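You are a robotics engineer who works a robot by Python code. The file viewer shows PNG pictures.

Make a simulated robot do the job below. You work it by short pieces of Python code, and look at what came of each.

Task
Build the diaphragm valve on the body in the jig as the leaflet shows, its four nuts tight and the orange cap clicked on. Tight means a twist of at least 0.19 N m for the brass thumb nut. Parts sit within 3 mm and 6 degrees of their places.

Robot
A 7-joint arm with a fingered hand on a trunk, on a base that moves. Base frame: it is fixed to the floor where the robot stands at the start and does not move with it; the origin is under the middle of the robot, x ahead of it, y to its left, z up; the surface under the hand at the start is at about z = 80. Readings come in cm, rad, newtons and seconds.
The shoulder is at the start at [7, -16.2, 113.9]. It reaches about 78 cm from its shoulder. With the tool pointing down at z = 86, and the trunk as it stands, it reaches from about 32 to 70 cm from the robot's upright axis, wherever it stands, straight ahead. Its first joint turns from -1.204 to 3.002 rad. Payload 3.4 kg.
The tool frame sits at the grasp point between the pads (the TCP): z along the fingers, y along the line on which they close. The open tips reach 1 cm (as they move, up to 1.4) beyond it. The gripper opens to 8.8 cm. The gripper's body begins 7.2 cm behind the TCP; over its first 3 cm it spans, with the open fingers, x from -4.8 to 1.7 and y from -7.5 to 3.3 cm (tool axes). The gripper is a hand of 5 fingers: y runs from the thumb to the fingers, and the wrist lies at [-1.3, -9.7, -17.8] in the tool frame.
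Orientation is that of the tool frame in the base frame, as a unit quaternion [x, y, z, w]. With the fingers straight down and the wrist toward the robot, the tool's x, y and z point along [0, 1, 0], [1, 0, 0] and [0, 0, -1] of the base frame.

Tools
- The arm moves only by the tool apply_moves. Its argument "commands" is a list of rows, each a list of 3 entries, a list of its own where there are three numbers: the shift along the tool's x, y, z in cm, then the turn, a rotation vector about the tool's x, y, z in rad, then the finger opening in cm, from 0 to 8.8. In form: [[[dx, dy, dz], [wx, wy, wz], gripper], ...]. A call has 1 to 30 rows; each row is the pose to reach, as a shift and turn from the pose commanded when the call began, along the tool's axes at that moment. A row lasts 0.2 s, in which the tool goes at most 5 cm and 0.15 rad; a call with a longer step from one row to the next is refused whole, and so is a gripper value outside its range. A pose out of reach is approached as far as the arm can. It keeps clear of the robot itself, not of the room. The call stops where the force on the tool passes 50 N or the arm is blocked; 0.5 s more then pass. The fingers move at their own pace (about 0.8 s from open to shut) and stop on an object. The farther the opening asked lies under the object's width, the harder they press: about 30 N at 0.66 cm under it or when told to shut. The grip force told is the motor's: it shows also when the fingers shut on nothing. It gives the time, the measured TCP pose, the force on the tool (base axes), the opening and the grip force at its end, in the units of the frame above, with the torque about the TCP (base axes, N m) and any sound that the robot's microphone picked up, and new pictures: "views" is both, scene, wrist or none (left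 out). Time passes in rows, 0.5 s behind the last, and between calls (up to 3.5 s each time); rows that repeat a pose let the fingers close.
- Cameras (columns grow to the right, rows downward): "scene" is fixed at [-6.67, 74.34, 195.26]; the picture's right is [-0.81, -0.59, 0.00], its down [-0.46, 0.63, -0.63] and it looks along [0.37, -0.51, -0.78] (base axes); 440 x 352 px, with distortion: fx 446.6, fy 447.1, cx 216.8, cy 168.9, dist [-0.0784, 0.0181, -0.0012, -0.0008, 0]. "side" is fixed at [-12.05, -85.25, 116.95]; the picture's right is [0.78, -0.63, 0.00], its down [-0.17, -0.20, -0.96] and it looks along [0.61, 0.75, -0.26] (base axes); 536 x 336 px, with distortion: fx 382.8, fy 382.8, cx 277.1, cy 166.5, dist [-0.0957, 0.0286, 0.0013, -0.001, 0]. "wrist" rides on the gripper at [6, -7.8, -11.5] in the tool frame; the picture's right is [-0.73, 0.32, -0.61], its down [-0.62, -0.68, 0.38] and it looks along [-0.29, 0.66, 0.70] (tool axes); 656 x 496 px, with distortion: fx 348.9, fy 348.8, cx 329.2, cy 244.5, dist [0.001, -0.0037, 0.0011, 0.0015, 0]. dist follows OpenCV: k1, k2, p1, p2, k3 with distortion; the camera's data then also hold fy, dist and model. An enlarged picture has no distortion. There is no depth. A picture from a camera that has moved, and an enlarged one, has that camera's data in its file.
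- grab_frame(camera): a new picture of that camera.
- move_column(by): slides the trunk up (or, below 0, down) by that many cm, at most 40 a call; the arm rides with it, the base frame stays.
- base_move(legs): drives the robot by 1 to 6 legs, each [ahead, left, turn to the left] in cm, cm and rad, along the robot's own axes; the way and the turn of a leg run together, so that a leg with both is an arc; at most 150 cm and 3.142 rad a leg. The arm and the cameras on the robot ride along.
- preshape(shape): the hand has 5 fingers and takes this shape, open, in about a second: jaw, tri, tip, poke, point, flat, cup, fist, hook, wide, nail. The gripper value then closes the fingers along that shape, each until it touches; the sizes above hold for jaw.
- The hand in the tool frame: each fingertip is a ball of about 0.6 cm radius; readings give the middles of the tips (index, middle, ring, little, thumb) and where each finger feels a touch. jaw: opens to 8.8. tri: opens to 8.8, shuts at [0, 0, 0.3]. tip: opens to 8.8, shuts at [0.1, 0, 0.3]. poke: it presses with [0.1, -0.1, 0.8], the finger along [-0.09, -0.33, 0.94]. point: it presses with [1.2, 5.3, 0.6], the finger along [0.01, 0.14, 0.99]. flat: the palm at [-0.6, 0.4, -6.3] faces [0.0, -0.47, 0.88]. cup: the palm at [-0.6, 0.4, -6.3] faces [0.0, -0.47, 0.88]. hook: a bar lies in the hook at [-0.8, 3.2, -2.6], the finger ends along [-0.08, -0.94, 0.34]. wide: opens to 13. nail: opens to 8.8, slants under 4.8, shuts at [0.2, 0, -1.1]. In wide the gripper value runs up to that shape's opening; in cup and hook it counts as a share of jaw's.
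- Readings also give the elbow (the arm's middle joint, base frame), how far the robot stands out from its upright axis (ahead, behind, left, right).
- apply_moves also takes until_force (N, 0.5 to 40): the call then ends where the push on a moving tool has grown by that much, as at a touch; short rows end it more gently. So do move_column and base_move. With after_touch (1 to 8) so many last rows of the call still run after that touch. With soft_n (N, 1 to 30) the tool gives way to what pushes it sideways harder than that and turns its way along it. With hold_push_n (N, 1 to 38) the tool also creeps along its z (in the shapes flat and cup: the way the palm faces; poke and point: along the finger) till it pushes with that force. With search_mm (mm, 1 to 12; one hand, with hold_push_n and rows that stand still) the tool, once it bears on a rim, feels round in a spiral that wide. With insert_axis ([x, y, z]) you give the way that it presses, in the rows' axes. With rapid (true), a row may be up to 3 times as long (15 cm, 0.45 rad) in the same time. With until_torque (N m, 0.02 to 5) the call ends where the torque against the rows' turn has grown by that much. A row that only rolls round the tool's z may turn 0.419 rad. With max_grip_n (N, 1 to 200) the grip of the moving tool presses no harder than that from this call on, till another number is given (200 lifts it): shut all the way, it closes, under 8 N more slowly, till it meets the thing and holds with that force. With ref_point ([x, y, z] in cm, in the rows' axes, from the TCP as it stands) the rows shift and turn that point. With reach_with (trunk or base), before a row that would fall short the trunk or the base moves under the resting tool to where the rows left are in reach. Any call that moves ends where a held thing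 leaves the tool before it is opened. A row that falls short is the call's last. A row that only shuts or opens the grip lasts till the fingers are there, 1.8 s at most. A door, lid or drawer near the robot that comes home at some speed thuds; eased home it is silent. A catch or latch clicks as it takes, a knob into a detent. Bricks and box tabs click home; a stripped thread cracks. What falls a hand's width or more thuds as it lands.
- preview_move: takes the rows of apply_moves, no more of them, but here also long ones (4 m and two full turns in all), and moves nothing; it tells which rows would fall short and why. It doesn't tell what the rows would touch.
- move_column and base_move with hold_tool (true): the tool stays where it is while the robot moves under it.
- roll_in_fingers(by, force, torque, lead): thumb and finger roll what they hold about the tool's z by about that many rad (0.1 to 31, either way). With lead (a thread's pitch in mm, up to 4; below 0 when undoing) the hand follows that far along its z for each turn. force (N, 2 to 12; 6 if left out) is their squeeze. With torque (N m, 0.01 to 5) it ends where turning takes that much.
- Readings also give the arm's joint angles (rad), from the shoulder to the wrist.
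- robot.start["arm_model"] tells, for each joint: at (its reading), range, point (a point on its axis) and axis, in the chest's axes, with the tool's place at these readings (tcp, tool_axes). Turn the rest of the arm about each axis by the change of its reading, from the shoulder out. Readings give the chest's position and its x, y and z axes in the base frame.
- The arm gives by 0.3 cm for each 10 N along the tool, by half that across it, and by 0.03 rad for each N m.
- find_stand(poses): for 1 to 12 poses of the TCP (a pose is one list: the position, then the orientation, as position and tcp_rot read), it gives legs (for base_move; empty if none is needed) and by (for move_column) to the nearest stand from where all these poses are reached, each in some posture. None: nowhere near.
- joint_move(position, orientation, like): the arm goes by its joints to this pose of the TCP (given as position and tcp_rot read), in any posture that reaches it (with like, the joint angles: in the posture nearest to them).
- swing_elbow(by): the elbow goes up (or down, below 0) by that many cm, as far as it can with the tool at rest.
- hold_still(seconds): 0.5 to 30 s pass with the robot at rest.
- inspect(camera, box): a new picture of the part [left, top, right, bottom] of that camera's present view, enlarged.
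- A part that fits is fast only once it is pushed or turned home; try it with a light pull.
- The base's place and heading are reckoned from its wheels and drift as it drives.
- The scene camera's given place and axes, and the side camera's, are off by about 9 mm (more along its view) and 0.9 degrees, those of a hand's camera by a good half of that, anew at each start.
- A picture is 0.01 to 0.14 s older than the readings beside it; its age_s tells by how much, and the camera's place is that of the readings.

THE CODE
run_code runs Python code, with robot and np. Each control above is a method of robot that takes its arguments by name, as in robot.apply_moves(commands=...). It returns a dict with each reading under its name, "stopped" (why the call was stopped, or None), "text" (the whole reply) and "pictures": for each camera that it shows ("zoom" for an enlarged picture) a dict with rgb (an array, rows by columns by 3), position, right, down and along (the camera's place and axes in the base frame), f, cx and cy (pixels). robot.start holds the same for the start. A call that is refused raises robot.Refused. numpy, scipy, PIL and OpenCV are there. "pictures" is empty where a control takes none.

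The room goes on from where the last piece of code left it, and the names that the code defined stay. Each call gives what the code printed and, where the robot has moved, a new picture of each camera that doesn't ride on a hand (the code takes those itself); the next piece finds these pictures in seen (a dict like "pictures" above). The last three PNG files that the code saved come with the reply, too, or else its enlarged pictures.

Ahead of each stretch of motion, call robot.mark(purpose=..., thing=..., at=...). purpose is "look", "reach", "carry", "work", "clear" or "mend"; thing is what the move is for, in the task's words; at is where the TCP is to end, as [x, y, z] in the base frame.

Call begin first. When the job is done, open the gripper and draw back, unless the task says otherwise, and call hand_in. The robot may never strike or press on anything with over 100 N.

Request:
begin()

```text
The code runs in /workdir/runs/start0.
time: 0.0
position: [45.65, -2.43, 118.04]
tcp_rot: [0.707, 0.707, 0.001, 0.0]
wrist_force: [0.9, 0.0, -0.4]
moment: [-0.01, 0.0, 0.01]
grip_width: 8.75
grasp_force: 0.1
shape: jaw
fingertips: [[0.53, 4.87, 0.21], [-0.89, 5.05, 0.32], [-2.34, 4.93, -0.04], [-3.6, 4.79, -1.61], [0.06, -4.98, 0.14]]
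joint angles: [2.375, 0.49, -1.772, 1.885, -1.475, 1.41, -1.77]
elbow: [27.12, -28.14, 133.94]
trunk travel left (down, up): [-62.5, 31.5]
robot x, y, heading: [0.03, -0.33, -0.004]
stands out: [52.0, 26.1, 26.1, 34.6]
chest position: [0.13, -0.1, 113.87]
chest axes: [[1.0, 0.0, -0.0006], [0.0, 1.0, 0.0012], [0.0006, -0.0012, 1.0]]
at 0 s; pictures: scene, side
```

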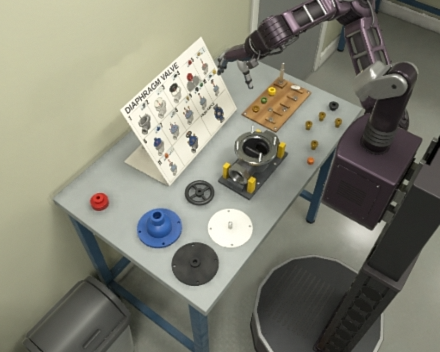

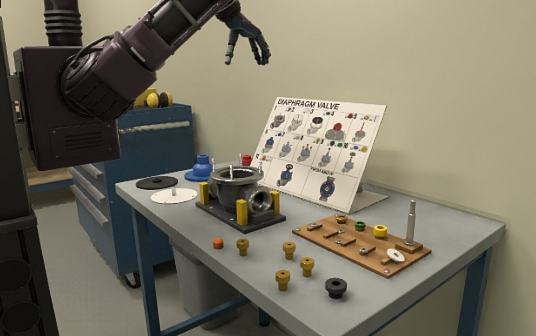

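```python
from PIL import Image
import os
print(os.getcwd())
print(robot.start.keys())
print(robot.start['arm_model'])
def save(p,name,scale=1):
    im=Image.fromarray(np.asarray(p['rgb']).astype(np.uint8))
    if scale!=1: im=im.resize((int(im.width*scale),int(im.height*scale)),Image.LANCZOS)
    im.save(name)
r=robot.inspect(camera='side',box=[250,90,395,215]); print(r['text']); z=r['pictures']['zoom']; print({k:v for k,v in z.items() if k!='rgb'},z['rgb'].shape); save(z,'a.png')
r=robot.inspect(camera='scene',box=[115,30,245,190]); save(r['pictures']['zoom'],'b.png')
r=robot.grab_frame(camera='wrist'); print(r['text']); w=r['pictures']['wrist']; print({k:v for k,v in w.items() if k!='rgb'}); save(w,'c.png')
```

```text
/workdir/runs/start0
dict_keys(['stopped', 'text', 'time', 'position', 'tcp_rot', 'wrist_force', 'moment', 'grip_width', 'grasp_force', 'shape', 'fingertips', 'joint angles', 'elbow', 'trunk travel left (down, up)', 'robot x, y, heading', 'stands out', 'chest position', 'chest axes', 'pictures', 'arm_model'])
{'at': [2.37592, 0.49131, -1.77099, 1.88478, -1.47428, 1.41005, -1.77011], 'range': [[-1.15192, 2.96706], [-0.40143, 2.56563], [-2.56563, 2.56563], [0.03491, 2.51327], [-2.86234, 2.86234], [-1.41372, 1.41372], [-3.00197, 3.00197]], 'point': [[6.93, -9.37, 0.02], [6.93, -16.03, 0.02], [12.59, -20.39, 5.92], [27.11, -28.11, 20.25], [31.29, -20.55, 22.05], [35.76, -3.37, 21.85], [39.08, -3.38, 17.46]], 'axis': [[0.0, -1.0, 0.0012], [0.7214, -0.0008, -0.6925], [0.6106, -0.471, 0.6366], [-0.6421, 0.1762, 0.7461], [0.2523, 0.9676, -0.0114], [-0.7824, 0.1971, -0.5907], [0.6024, -0.001, -0.7982]], 'slides': [False, False, False, False, False, False, False], 'tcp': [45.46, -2.13, 4.07], 'tool_axes': [[-0.0002, 1.0, -0.0014], [1.0, 0.0002, 0.0007], [0.0007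, -0.0014, -1.0]]}
2.62 times; it has an f, cx and cy of its own
{'position': array([-12.05, -85.25, 116.95]), 'right': array([ 0.7778, -0.6285,  0.    ]), 'down': array([-0.1651, -0.2042, -0.9649]), 'along': array([ 0.6065,  0.7505, -0.2626]), 'f': 1002.8, 'cx': 146.8, 'cy': 203.4, 'age_s': 0.05} (332, 536, 3)
taken
{'position': array([ 37.76,   3.53, 129.39]), 'right': array([ 0.3223, -0.7273,  0.606 ]), 'down': array([-0.6814, -0.6226, -0.3848]), 'along': array([ 0.6571, -0.2888, -0.6962]), 'f': 348.9, 'cx': 329.2, 'cy': 244.5, 'fy': 348.8, 'dist': array([ 0.001 , -0.0037,  0.0011,  0.0015,  0.    ]), 'model': 'radial', 'age_s': 0.026}
at 0 s; pictures: a.png, b.png, c.png
```

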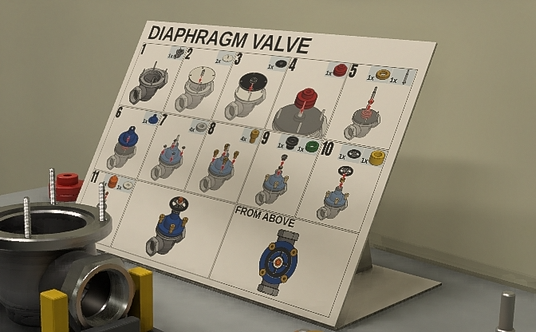

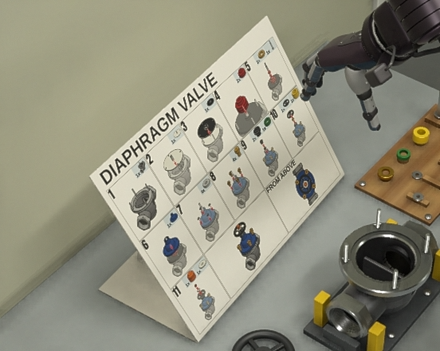

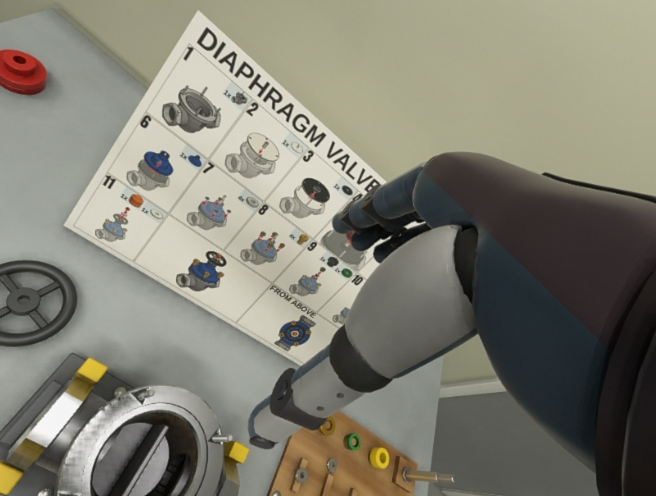

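```python
def zoom(cam,box,name=None,scale=1):
    r=robot.inspect(camera=cam,box=list(box)); z=r['pictures']['zoom']
    if name: save(z,name,scale)
    return z
zoom('wrist',[140,35,290,175],'a.png',1.6)
zoom('wrist',[225,115,375,260],'b.png',1.6)
zoom('wrist',[65,130,225,260],'c.png',1.6)
```

```text
at 0 s; pictures: a.png, b.png, c.png
```

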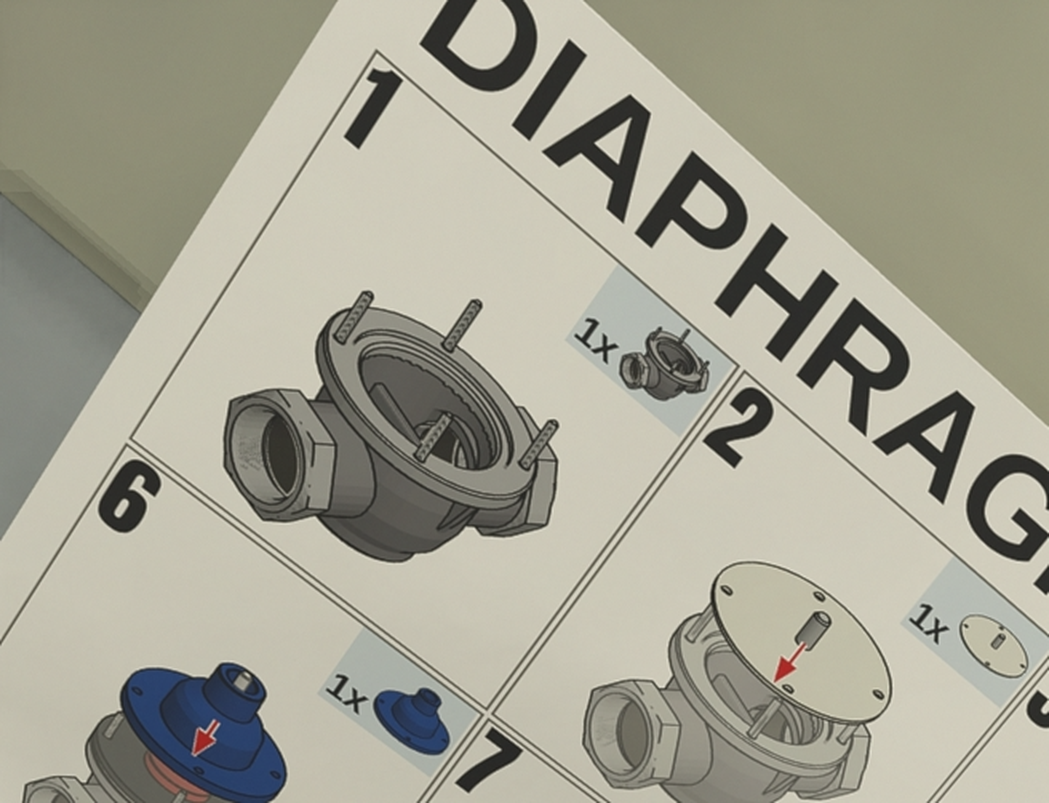

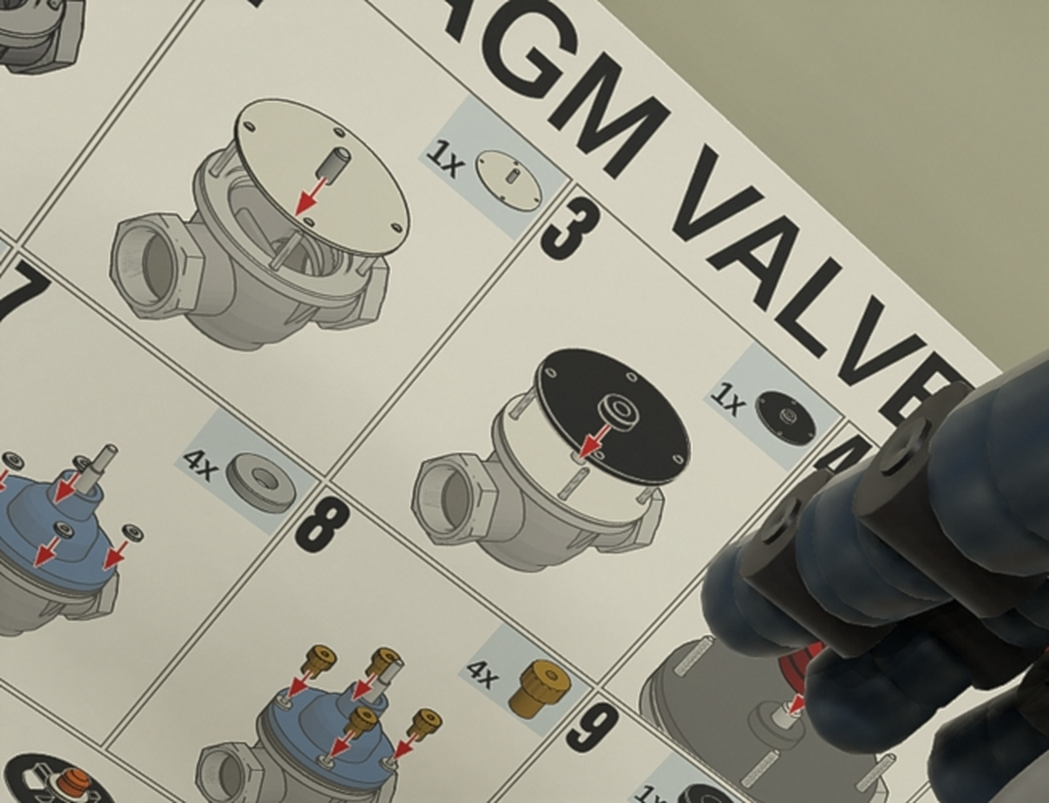

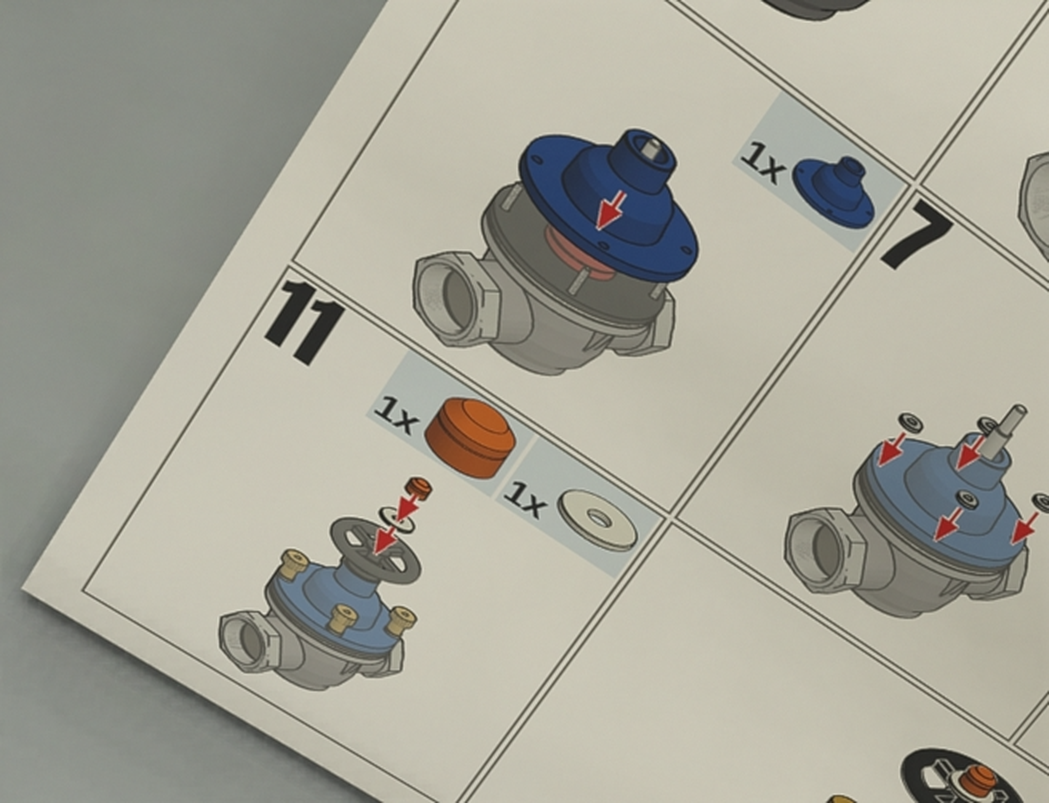

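```python
zoom('side',[315,105,385,150],'a.png',2)
zoom('side',[305,135,375,180],'b.png',2)
zoom('side',[260,100,335,150],'c.png',2)
```

```text
at 0 s; pictures: a.png, b.png, c.png
```

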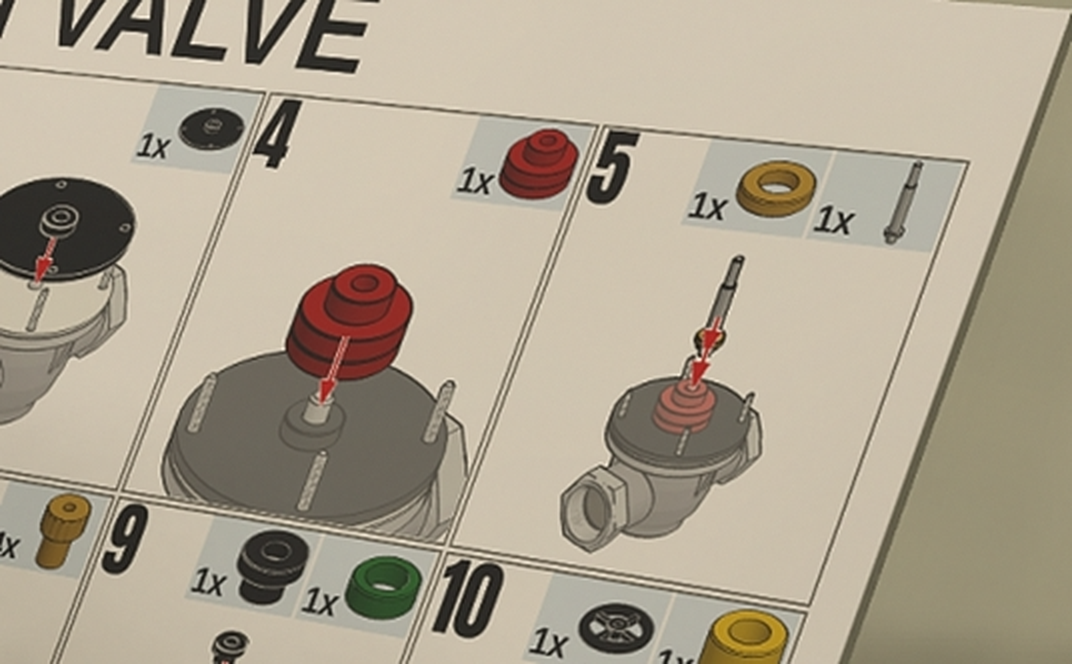

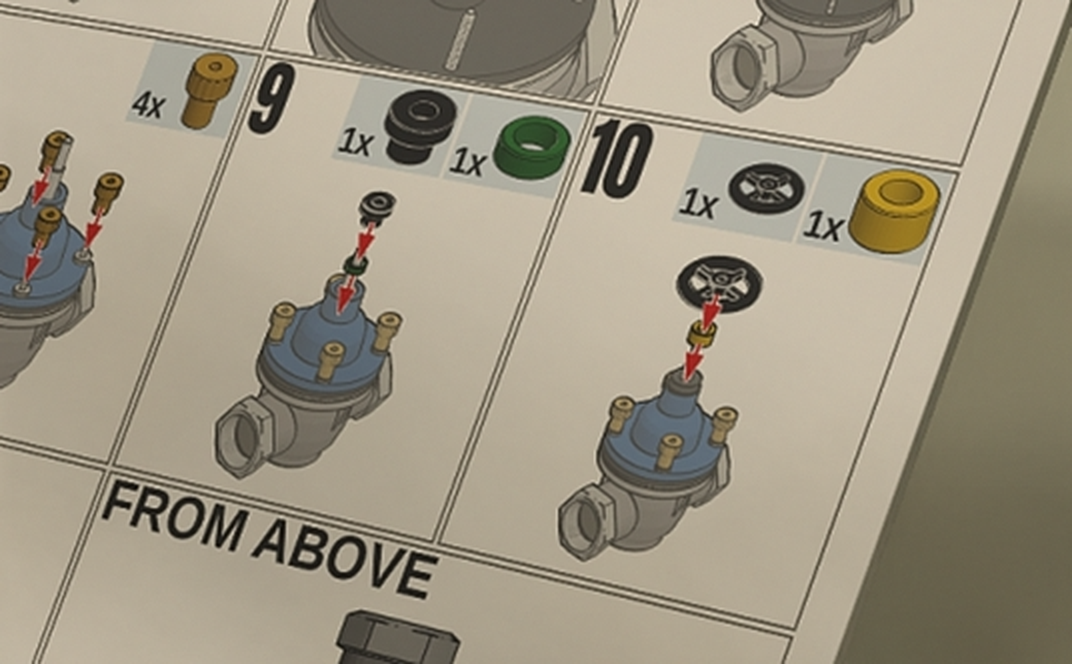

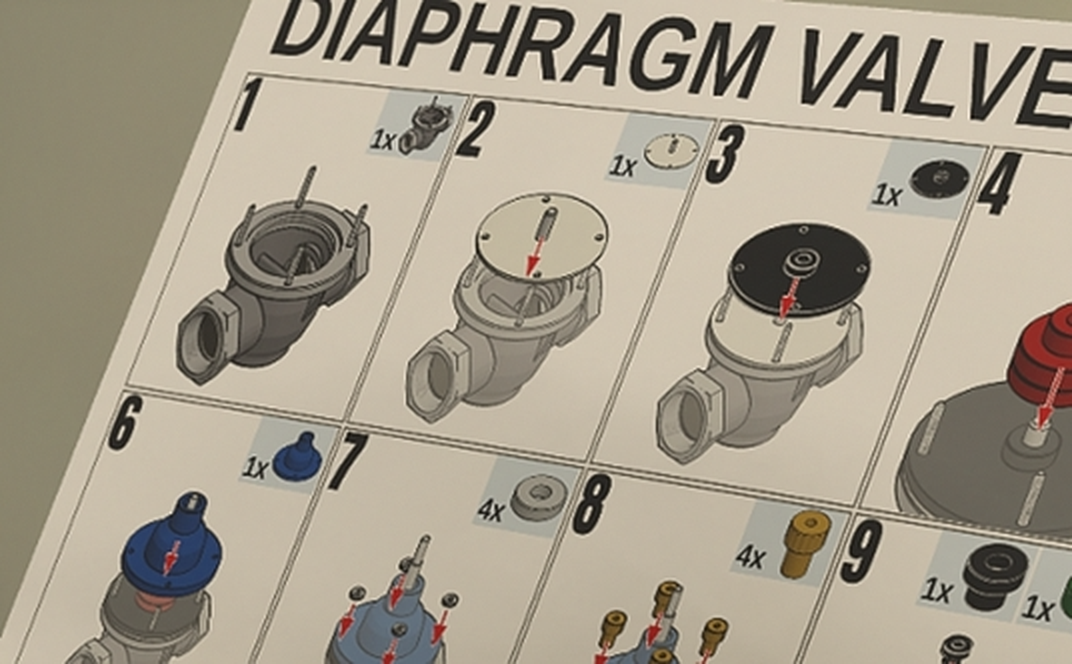

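```python
zoom('side',[345,110,385,145],'a.png',2)
zoom('wrist',[165,235,245,305],'b.png',1.6)
zoom('wrist',[255,295,335,365],'c.png',1.6)
```

```text
at 0 s; pictures: a.png, b.png, c.png
```

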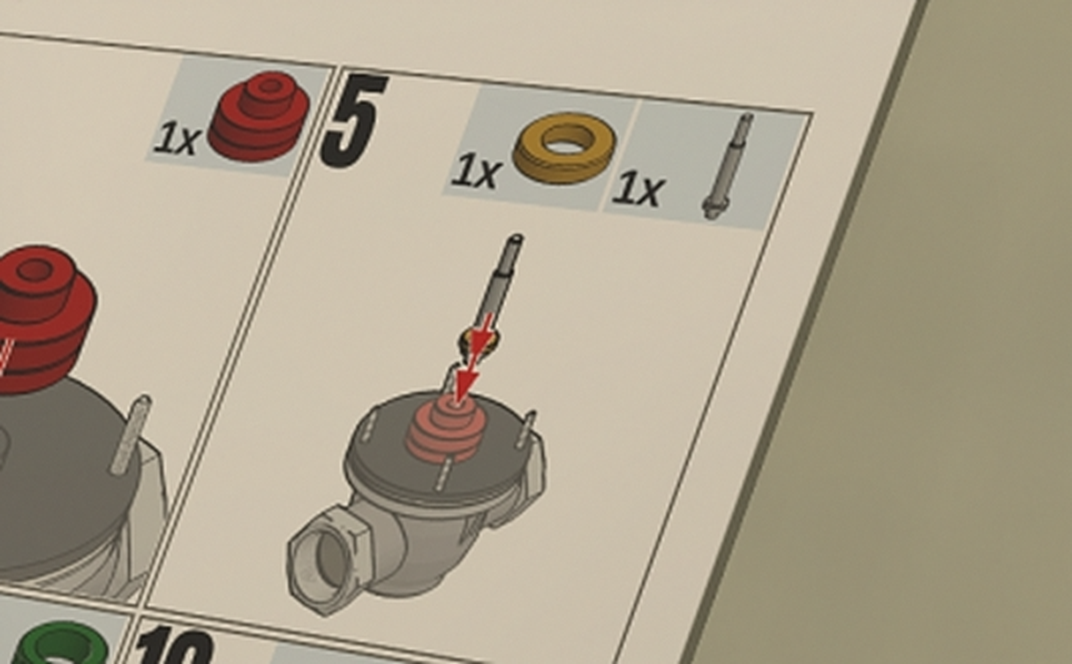

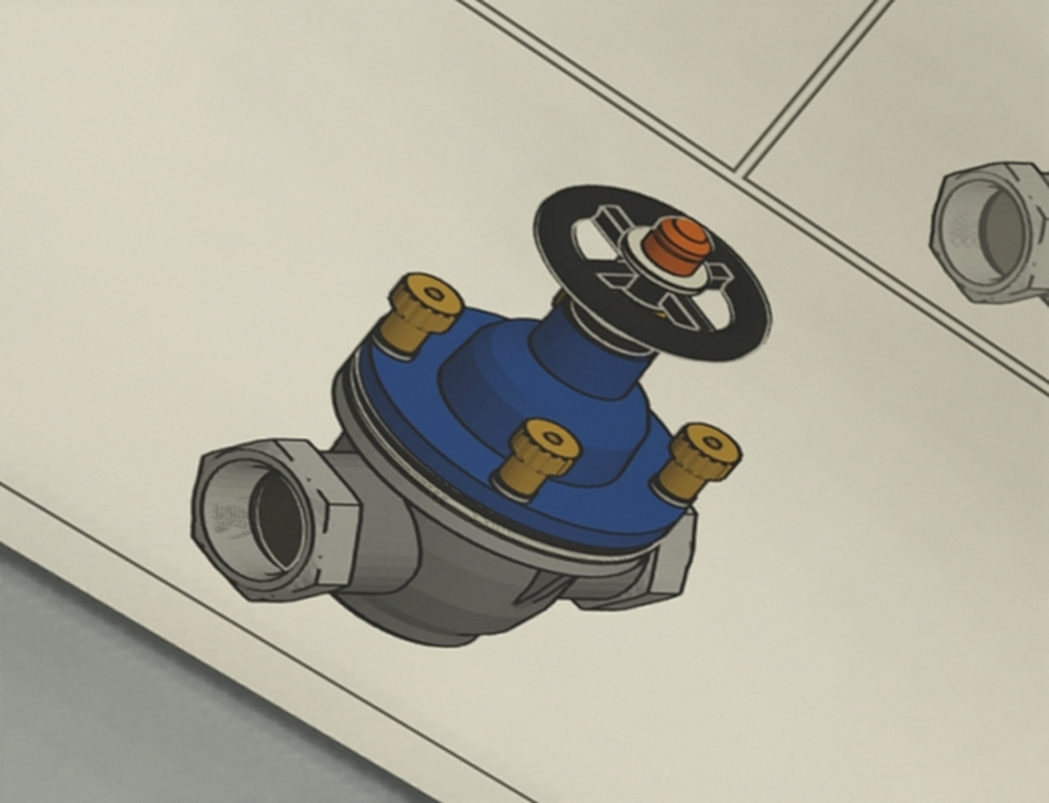

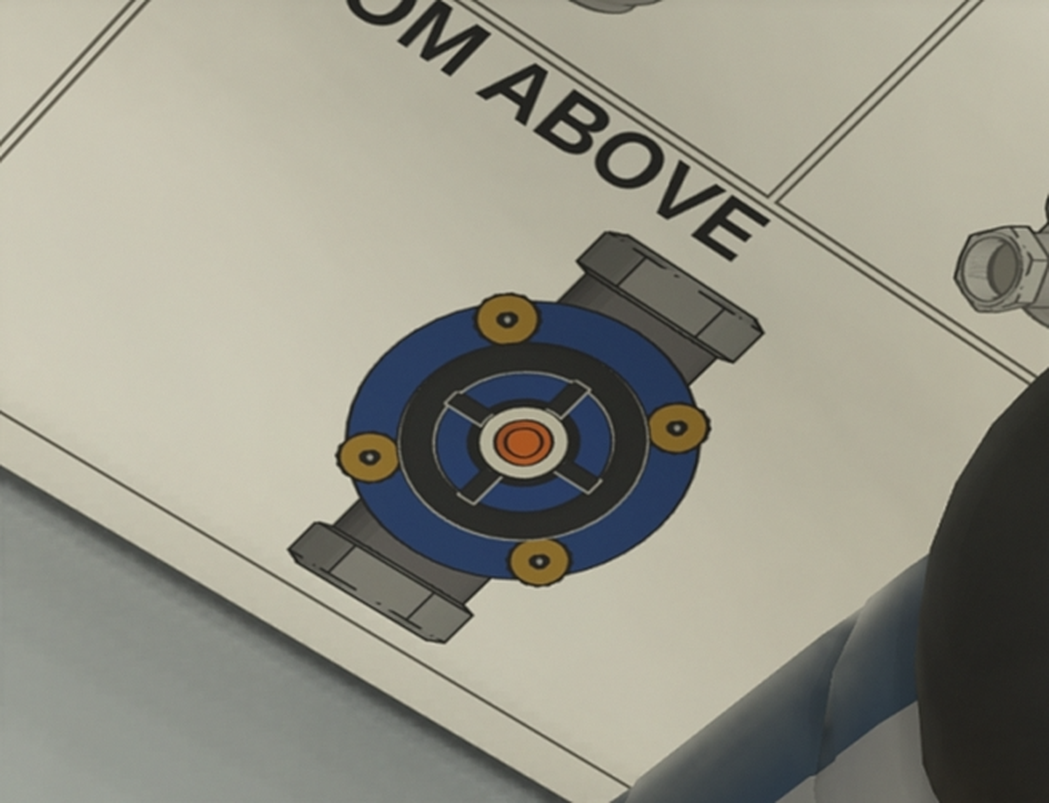

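```python
zoom('side',[285,190,440,290],'a.png',2)
zoom('side',[200,225,355,310],'b.png',2)
zoom('side',[125,140,295,240],'c.png',2)
```

```text
at 0 s; pictures: a.png, b.png, c.png
```

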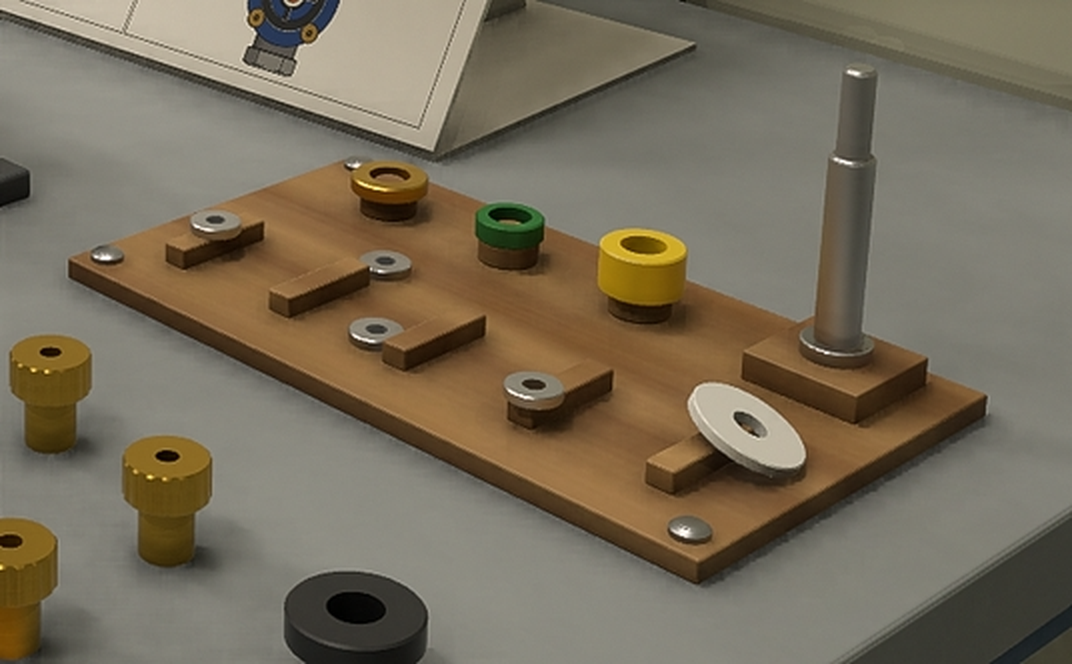

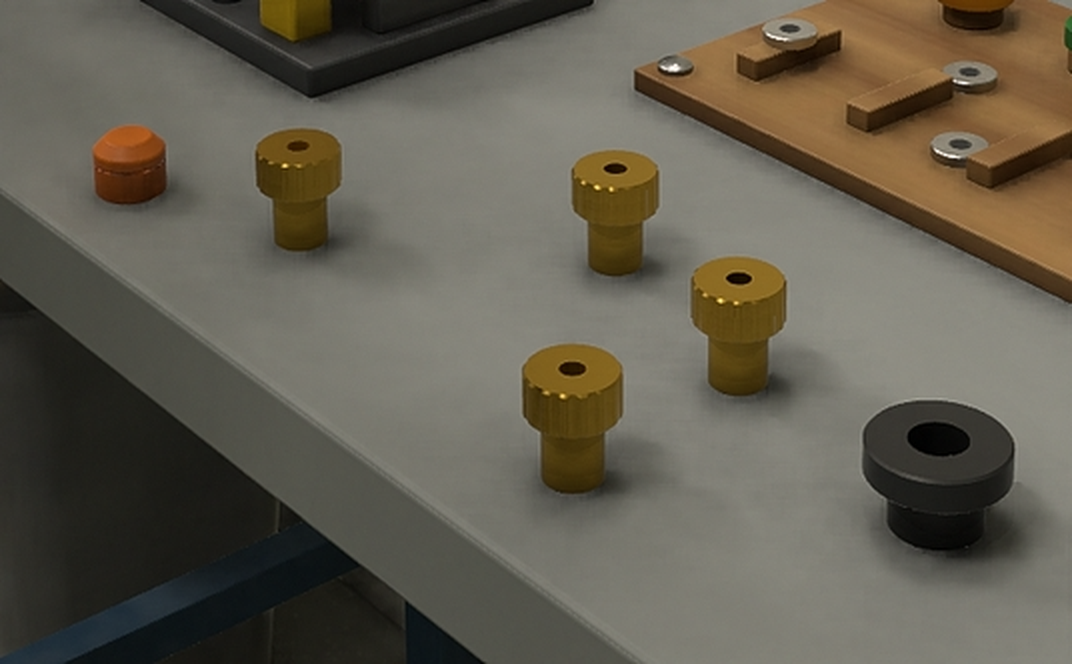

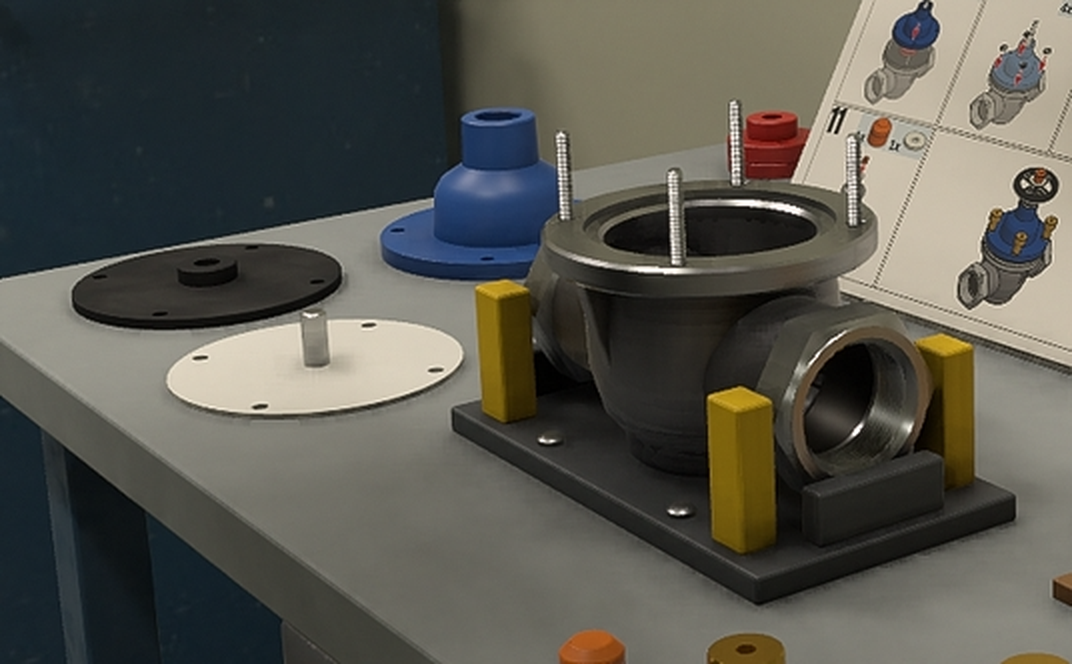

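```python
zoom('scene',[235,55,345,145],'a.png',2.4)
zoom('scene',[210,120,325,205],'b.png',2.4)
zoom('scene',[125,170,265,290],'c.png',2.4)
```

```text
at 0 s; pictures: a.png, b.png, c.png
```

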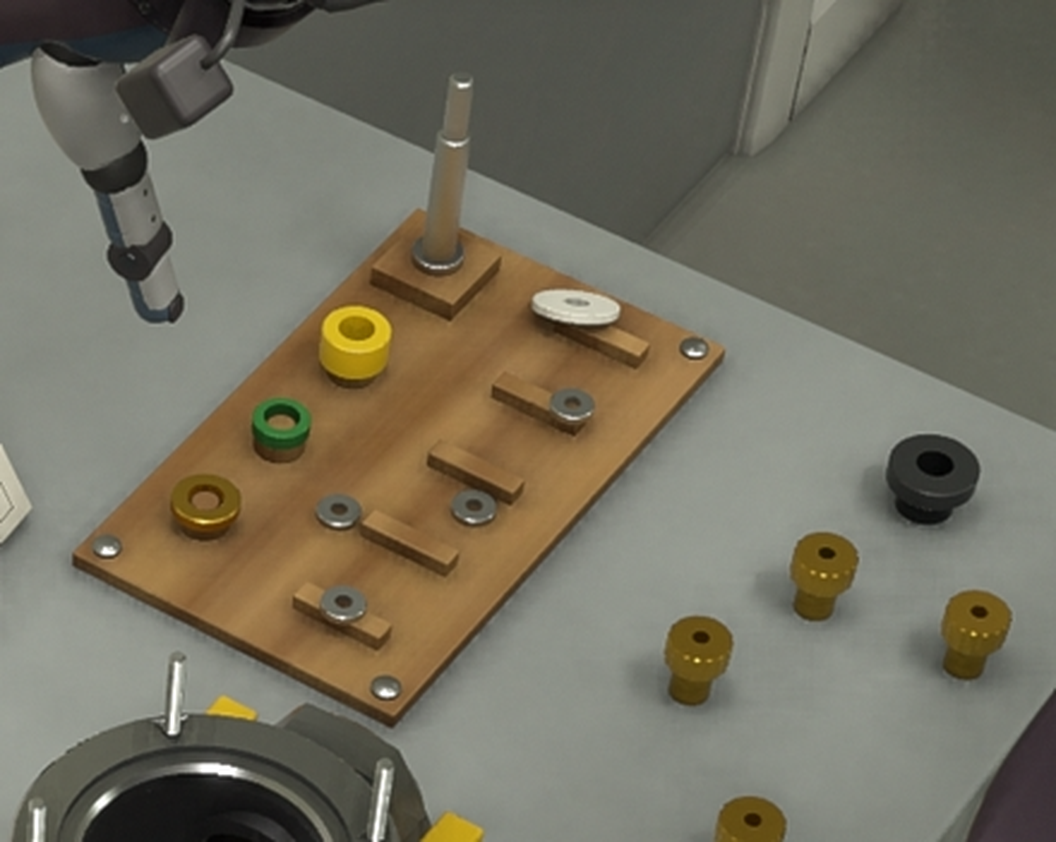

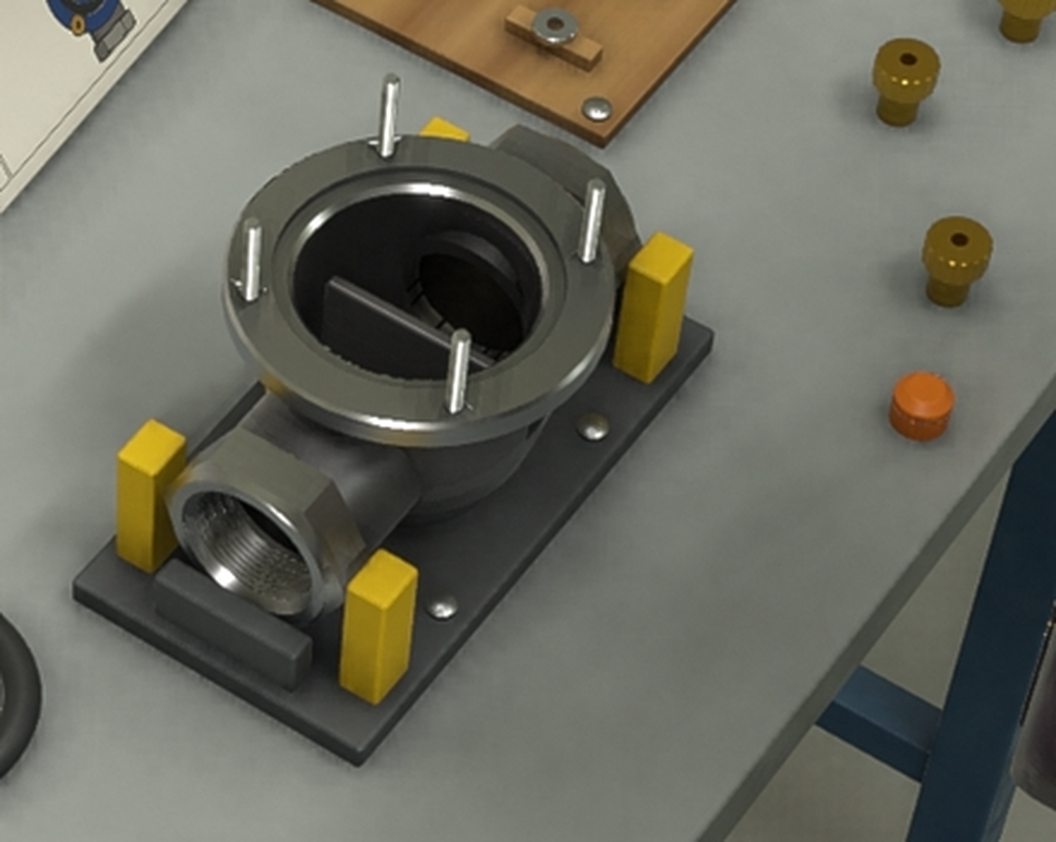

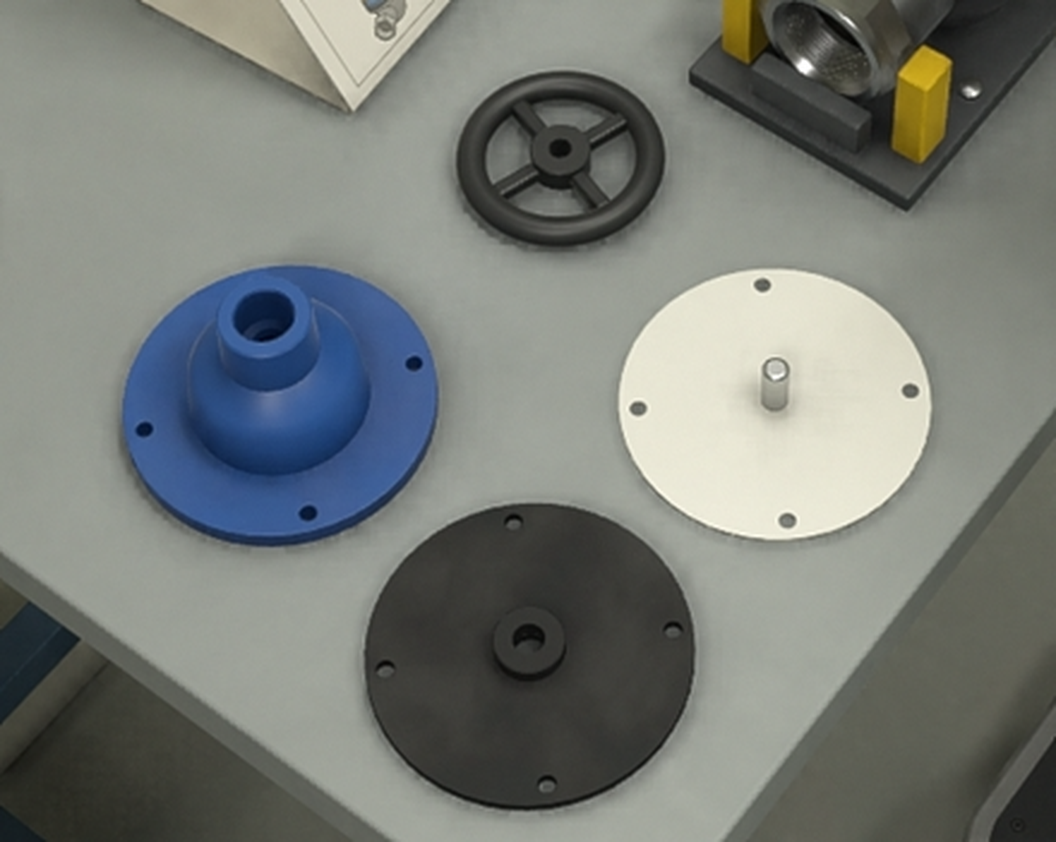

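```python
import cv2, pickle
from scipy.spatial.transform import Rotation as Rot
from scipy.optimize import least_squares
from scipy import ndimage
np.set_printoptions(precision=3,suppress=True,linewidth=160)
S0=robot.start
for k,p in S0['pictures'].items(): print(k,{a:b for a,b in p.items() if a!='rgb'})
def camR(p): return np.array([p['right'],p['down'],p['along']],float).T
def ray0(p,uv):
    K=np.array([[p['f'],0,p['cx']],[0,p.get('fy',p['f']),p['cy']],[0,0,1.]])
    d=p.get('dist',None)
    x=cv2.undistortPoints(np.array([[uv]],float),K,None if d is None else np.array(d,float))[0,0]
    v=camR(p)@np.array([x[0],x[1],1.]); return np.array(p['position'],float),v/np.linalg.norm(v)
def tri0(rays):
    A=np.zeros((3,3));b=np.zeros(3)
    for o,d in rays:
        M=np.eye(3)-np.outer(d,d);A+=M;b+=M@o
    X=np.linalg.solve(A,b); return X,[np.linalg.norm(np.cross(X-o,d)) for o,d in rays]
sc=S0['pictures']['scene']; sd=S0['pictures']['side']
pts={'white':((230,225),(173,190)),'black':((195,261),(157,179)),'blue':((159,214),(202,156)),'red':((99,197),(246,156)),'cap':((311,159),(218,240)),'nutA':((314,142),(243,241)),'nutB':((309,124),(289,244)),'nutC':((322,114),(307,260)),'nutD':((339,120),(283,272)),'gland':((334,103),(336,283)),'spindle':((283,63),(413,201)),'yellow':((272,89),(380,227)),'green':((264,99),(360,224)),'brass':((256,108),(341,218))}
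for k,(a,b) in pts.items():
    print(k,*tri0([ray0(sc,a),ray0(sd,b)]))
print(robot.start['text'])
```

```text
scene {'position': array([ -6.67,  74.34, 195.26]), 'right': array([-0.807, -0.591,  0.   ]), 'down': array([-0.459,  0.627, -0.629]), 'along': array([ 0.371, -0.507, -0.778]), 'f': 446.6, 'cx': 216.8, 'cy': 168.9, 'fy': 447.1, 'dist': array([-0.078,  0.018, -0.001, -0.001,  0.   ]), 'model': 'radial', 'age_s': 0.024}
wrist {'position': array([ 37.76,   3.53, 129.39]), 'right': array([ 0.322, -0.727,  0.606]), 'down': array([-0.681, -0.623, -0.385]), 'along': array([ 0.657, -0.289, -0.696]), 'f': 348.9, 'cx': 329.2, 'cy': 244.5, 'fy': 348.8, 'dist': array([ 0.001, -0.004,  0.001,  0.002,  0.   ]), 'model': 'radial', 'age_s': 0.026}
side {'position': array([-12.05, -85.25, 116.95]), 'right': array([ 0.778, -0.628,  0.   ]), 'down': array([-0.165, -0.204, -0.965]), 'along': array([ 0.607,  0.75 , -0.263]), 'f': 382.8, 'cx': 277.1, 'cy': 166.5, 'fy': 382.8, 'dist': array([-0.096,  0.029,  0.001, -0.001,  0.   ]), 'model': 'radial', 'age_s': 0.05}
white [31.064 15.43  81.543] [np.float64(0.7038408359494492), np.float64(0.7038408359494507)]
black [32.332 30.701 80.995] [np.float64(0.7338915340122395), np.float64(0.7338915340122525)]
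blue [47.553 27.568 87.114] [np.float64(0.9299987579552325), np.float64(0.9299987579552277)]
red [68.543 32.168 83.109] [np.float64(0.9664483126016149), np.float64(0.9664483126016038)]
cap [ 24.195 -21.503  81.714] [np.float64(0.45183657902512553), np.float64(0.451836579025112)]
nutA [ 26.527 -27.489  83.161] [np.float64(0.5520958786203752), np.float64(0.5520958786203696)]
nutB [ 32.372 -34.275  83.132] [np.float64(0.2510961108486833), np.float64(0.2510961108486902)]
nutC [ 30.801 -41.223  83.301] [np.float64(0.41271019828255195), np.float64(0.41271019828255623)]
nutD [ 24.485 -42.007  83.529] [np.float64(0.3101437969564806), np.float64(0.31014379695647476)]
gland [ 29.876 -49.253  82.996] [np.float64(0.5711326824518032), np.float64(0.5711326824518023)]
spindle [ 52.412 -48.173  91.487] [np.float64(0.48407400088858393), np.float64(0.4840740008885927)]
yellow [ 52.072 -41.323  83.764] [np.float64(0.5432491908321543), np.float64(0.5432491908321413)]
green [ 52.109 -35.958  82.634] [np.float64(0.5503525329209873), np.float64(0.5503525329210259)]
brass [ 52.009 -30.419  82.317] [np.float64(0.5707958327874283), np.float64(0.5707958327874458)]
time: 0.0
position: [45.65, -2.43, 118.04]
tcp_rot: [0.707, 0.707, 0.001, 0.0]
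wrist_force: [0.9, 0.0, -0.4]
moment: [-0.01, 0.0, 0.01]
grip_width: 8.75
grasp_force: 0.1
shape: jaw
fingertips: [[0.53, 4.87, 0.21], [-0.89, 5.05, 0.32], [-2.34, 4.93, -0.04], [-3.6, 4.79, -1.61], [0.06, -4.98, 0.14]]
joint angles: [2.375, 0.49, -1.772, 1.885, -1.475, 1.41, -1.77]
elbow: [27.12, -28.14, 133.94]
trunk travel left (down, up): [-62.5, 31.5]
robot x, y, heading: [0.03, -0.33, -0.004]
stands out: [52.0, 26.1, 26.1, 34.6]
chest position: [0.13, -0.1, 113.87]
chest axes: [[1.0, 0.0, -0.0006], [0.0, 1.0, 0.0012], [0.0006, -0.0012, 1.0]]
at 0 s; pictures: none, as the robot has not moved
```

```python
import time
from PIL import ImageDraw
SIZE={'scene':(440,352),'side':(536,336),'wrist':(656,496)}
CAM0={k:S0['pictures'][k] for k in SIZE}
# corrections: rotation vector (camera axes), shift (camera axes)
COR={k:np.zeros(6) for k in SIZE}
def ortho(R):
    u,s,vt=np.linalg.svd(R); return u@vt
def pose(p,cor=None):
    c=COR[p['cam']] if cor is None else cor
    R=p['R0']; return p['o0']+R@c[3:], R@Rot.from_rotvec(c[:3]).as_matrix()
def proj(p,X,cor=None):
    o,R=pose(p,cor); q=(np.asarray(X,float)-o)@R
    x=q[...,0]/q[...,2]; y=q[...,1]/q[...,2]
    d=p.get('dist')
    if d is not None:
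        r2=x*x+y*y; k=1+d[0]*r2+d[1]*r2*r2+d[4]*r2**3
        x,y=x*k+2*d[2]*x*y+d[3]*(r2+2*x*x), y*k+d[2]*(r2+2*y*y)+2*d[3]*x*y
    return np.stack([p['f']*x+p['cx'],p.get('fy',p['f'])*y+p['cy']],-1)
def ray(p,uv,cor=None):
    o,R=pose(p,cor)
    K=np.array([[p['f'],0,p['cx']],[0,p.get('fy',p['f']),p['cy']],[0,0,1.]]); d=p.get('dist')
    x=cv2.undistortPoints(np.array([[uv]],float),K,None if d is None else np.array(d,float))[0,0]
    v=R@np.array([x[0],x[1],1.]); return o,v/np.linalg.norm(v)
def onz(p,uv,z):
    o,v=ray(p,uv); return o+v*(z-o[2])/v[2]
PICS=[]; STATE={'r':S0,'k':0}
def reg(p,cam):
    p=dict(p); p['cam']=cam; p['R0']=ortho(camR(p)); p['o0']=np.array(p['position'],float); p['id']=len(PICS); p['k']=STATE['k']; PICS.append(p); return p
def grab(cam): return reg(robot.grab_frame(camera=cam)['pictures'][cam],cam)
FULL={k:reg(CAM0[k],k) for k in SIZE}
def zbox(cam,uv,zf=6):
    W,H=SIZE[cam]; w,h=W/zf,H/zf
    l=min(max(uv[0]-w/2,0),W-w); t=min(max(uv[1]-h/2,0),H-h)
    r=robot.inspect(camera=cam,box=[float(l),float(t),float(l+w),float(t+h)])
    return reg(r['pictures']['zoom'],cam)
def zat(cam,X,zf=6):
    if cam=='wrist' and FULL['wrist']['k']!=STATE['k']: FULL['wrist']=grab('wrist')
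    return zbox(cam,proj(FULL[cam],X),zf)
def show(p,name,scale=2,marks=(),curves=(),grid=0,gamma=1,crop=None):
    a=np.asarray(p['rgb']).astype(np.float32)/255
    im=Image.fromarray((a**gamma*255).astype(np.uint8))
    im=im.resize((int(im.width*scale),int(im.height*scale)),Image.BICUBIC); d=ImageDraw.Draw(im)
    T=lambda uv:((uv[0]+.5)*scale-.5,(uv[1]+.5)*scale-.5)
    if grid:
        for u in range(0,a.shape[1],grid):
            d.text((T((u,0))[0]+2,0),str(u),fill=(255,255,0))
            for v in range(0,a.shape[0],grid):
                x,y=T((u,v)); d.line([x-2,y,x+2,y],fill=(0,255,255)); d.line([x,y-2,x,y+2],fill=(0,255,255))
        for v in range(0,a.shape[0],grid): d.text((0,T((0,v))[1]+2),str(v),fill=(255,255,0))
    for m in marks:
        x,y=T(m); d.line([x-4,y,x+4,y],fill=(255,0,0)); d.line([x,y-4,x,y+4],fill=(255,0,0))
    for c in curves:
        for m in c:
            x,y=T(m); d.ellipse([x-.6,y-.6,x+.6,y+.6],fill=(255,0,255))
    if crop: im=im.crop([int(c*scale) for c in crop])
    if name: im.save(name)
    return im
B0=np.array([41.5,-5,89.])
zs=zat('scene',B0,6); zd=zat('side',B0,6); zw=zbox('wrist',(150,440),3)
for z in (zs,zd,zw): print(z['id'],z['rgb'].shape,z['f'],z['cx'],z['cy'])
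show(zs,'a.png',2.4,grid=50);show(zd,'b.png',2,grid=50);show(zw,'c.png',1.6,grid=50)
print(repr(FULL['wrist']['right'].tolist()),FULL['wrist']['position'].tolist(), S0['position'], S0['tcp_rot'])
```

```text
3 (351, 440, 3) 2664.6 68.5 271.7
4 (332, 536, 3) 2258.0 467.1 126.2
5 (502, 656, 3) 1037.1 863.9 -252.4
[0.3223, -0.7273, 0.606] [37.76, 3.53, 129.39] [45.65, -2.43, 118.04] [0.707, 0.707, 0.001, 0.0]
at 0 s; pictures: a.png, b.png, c.png
```

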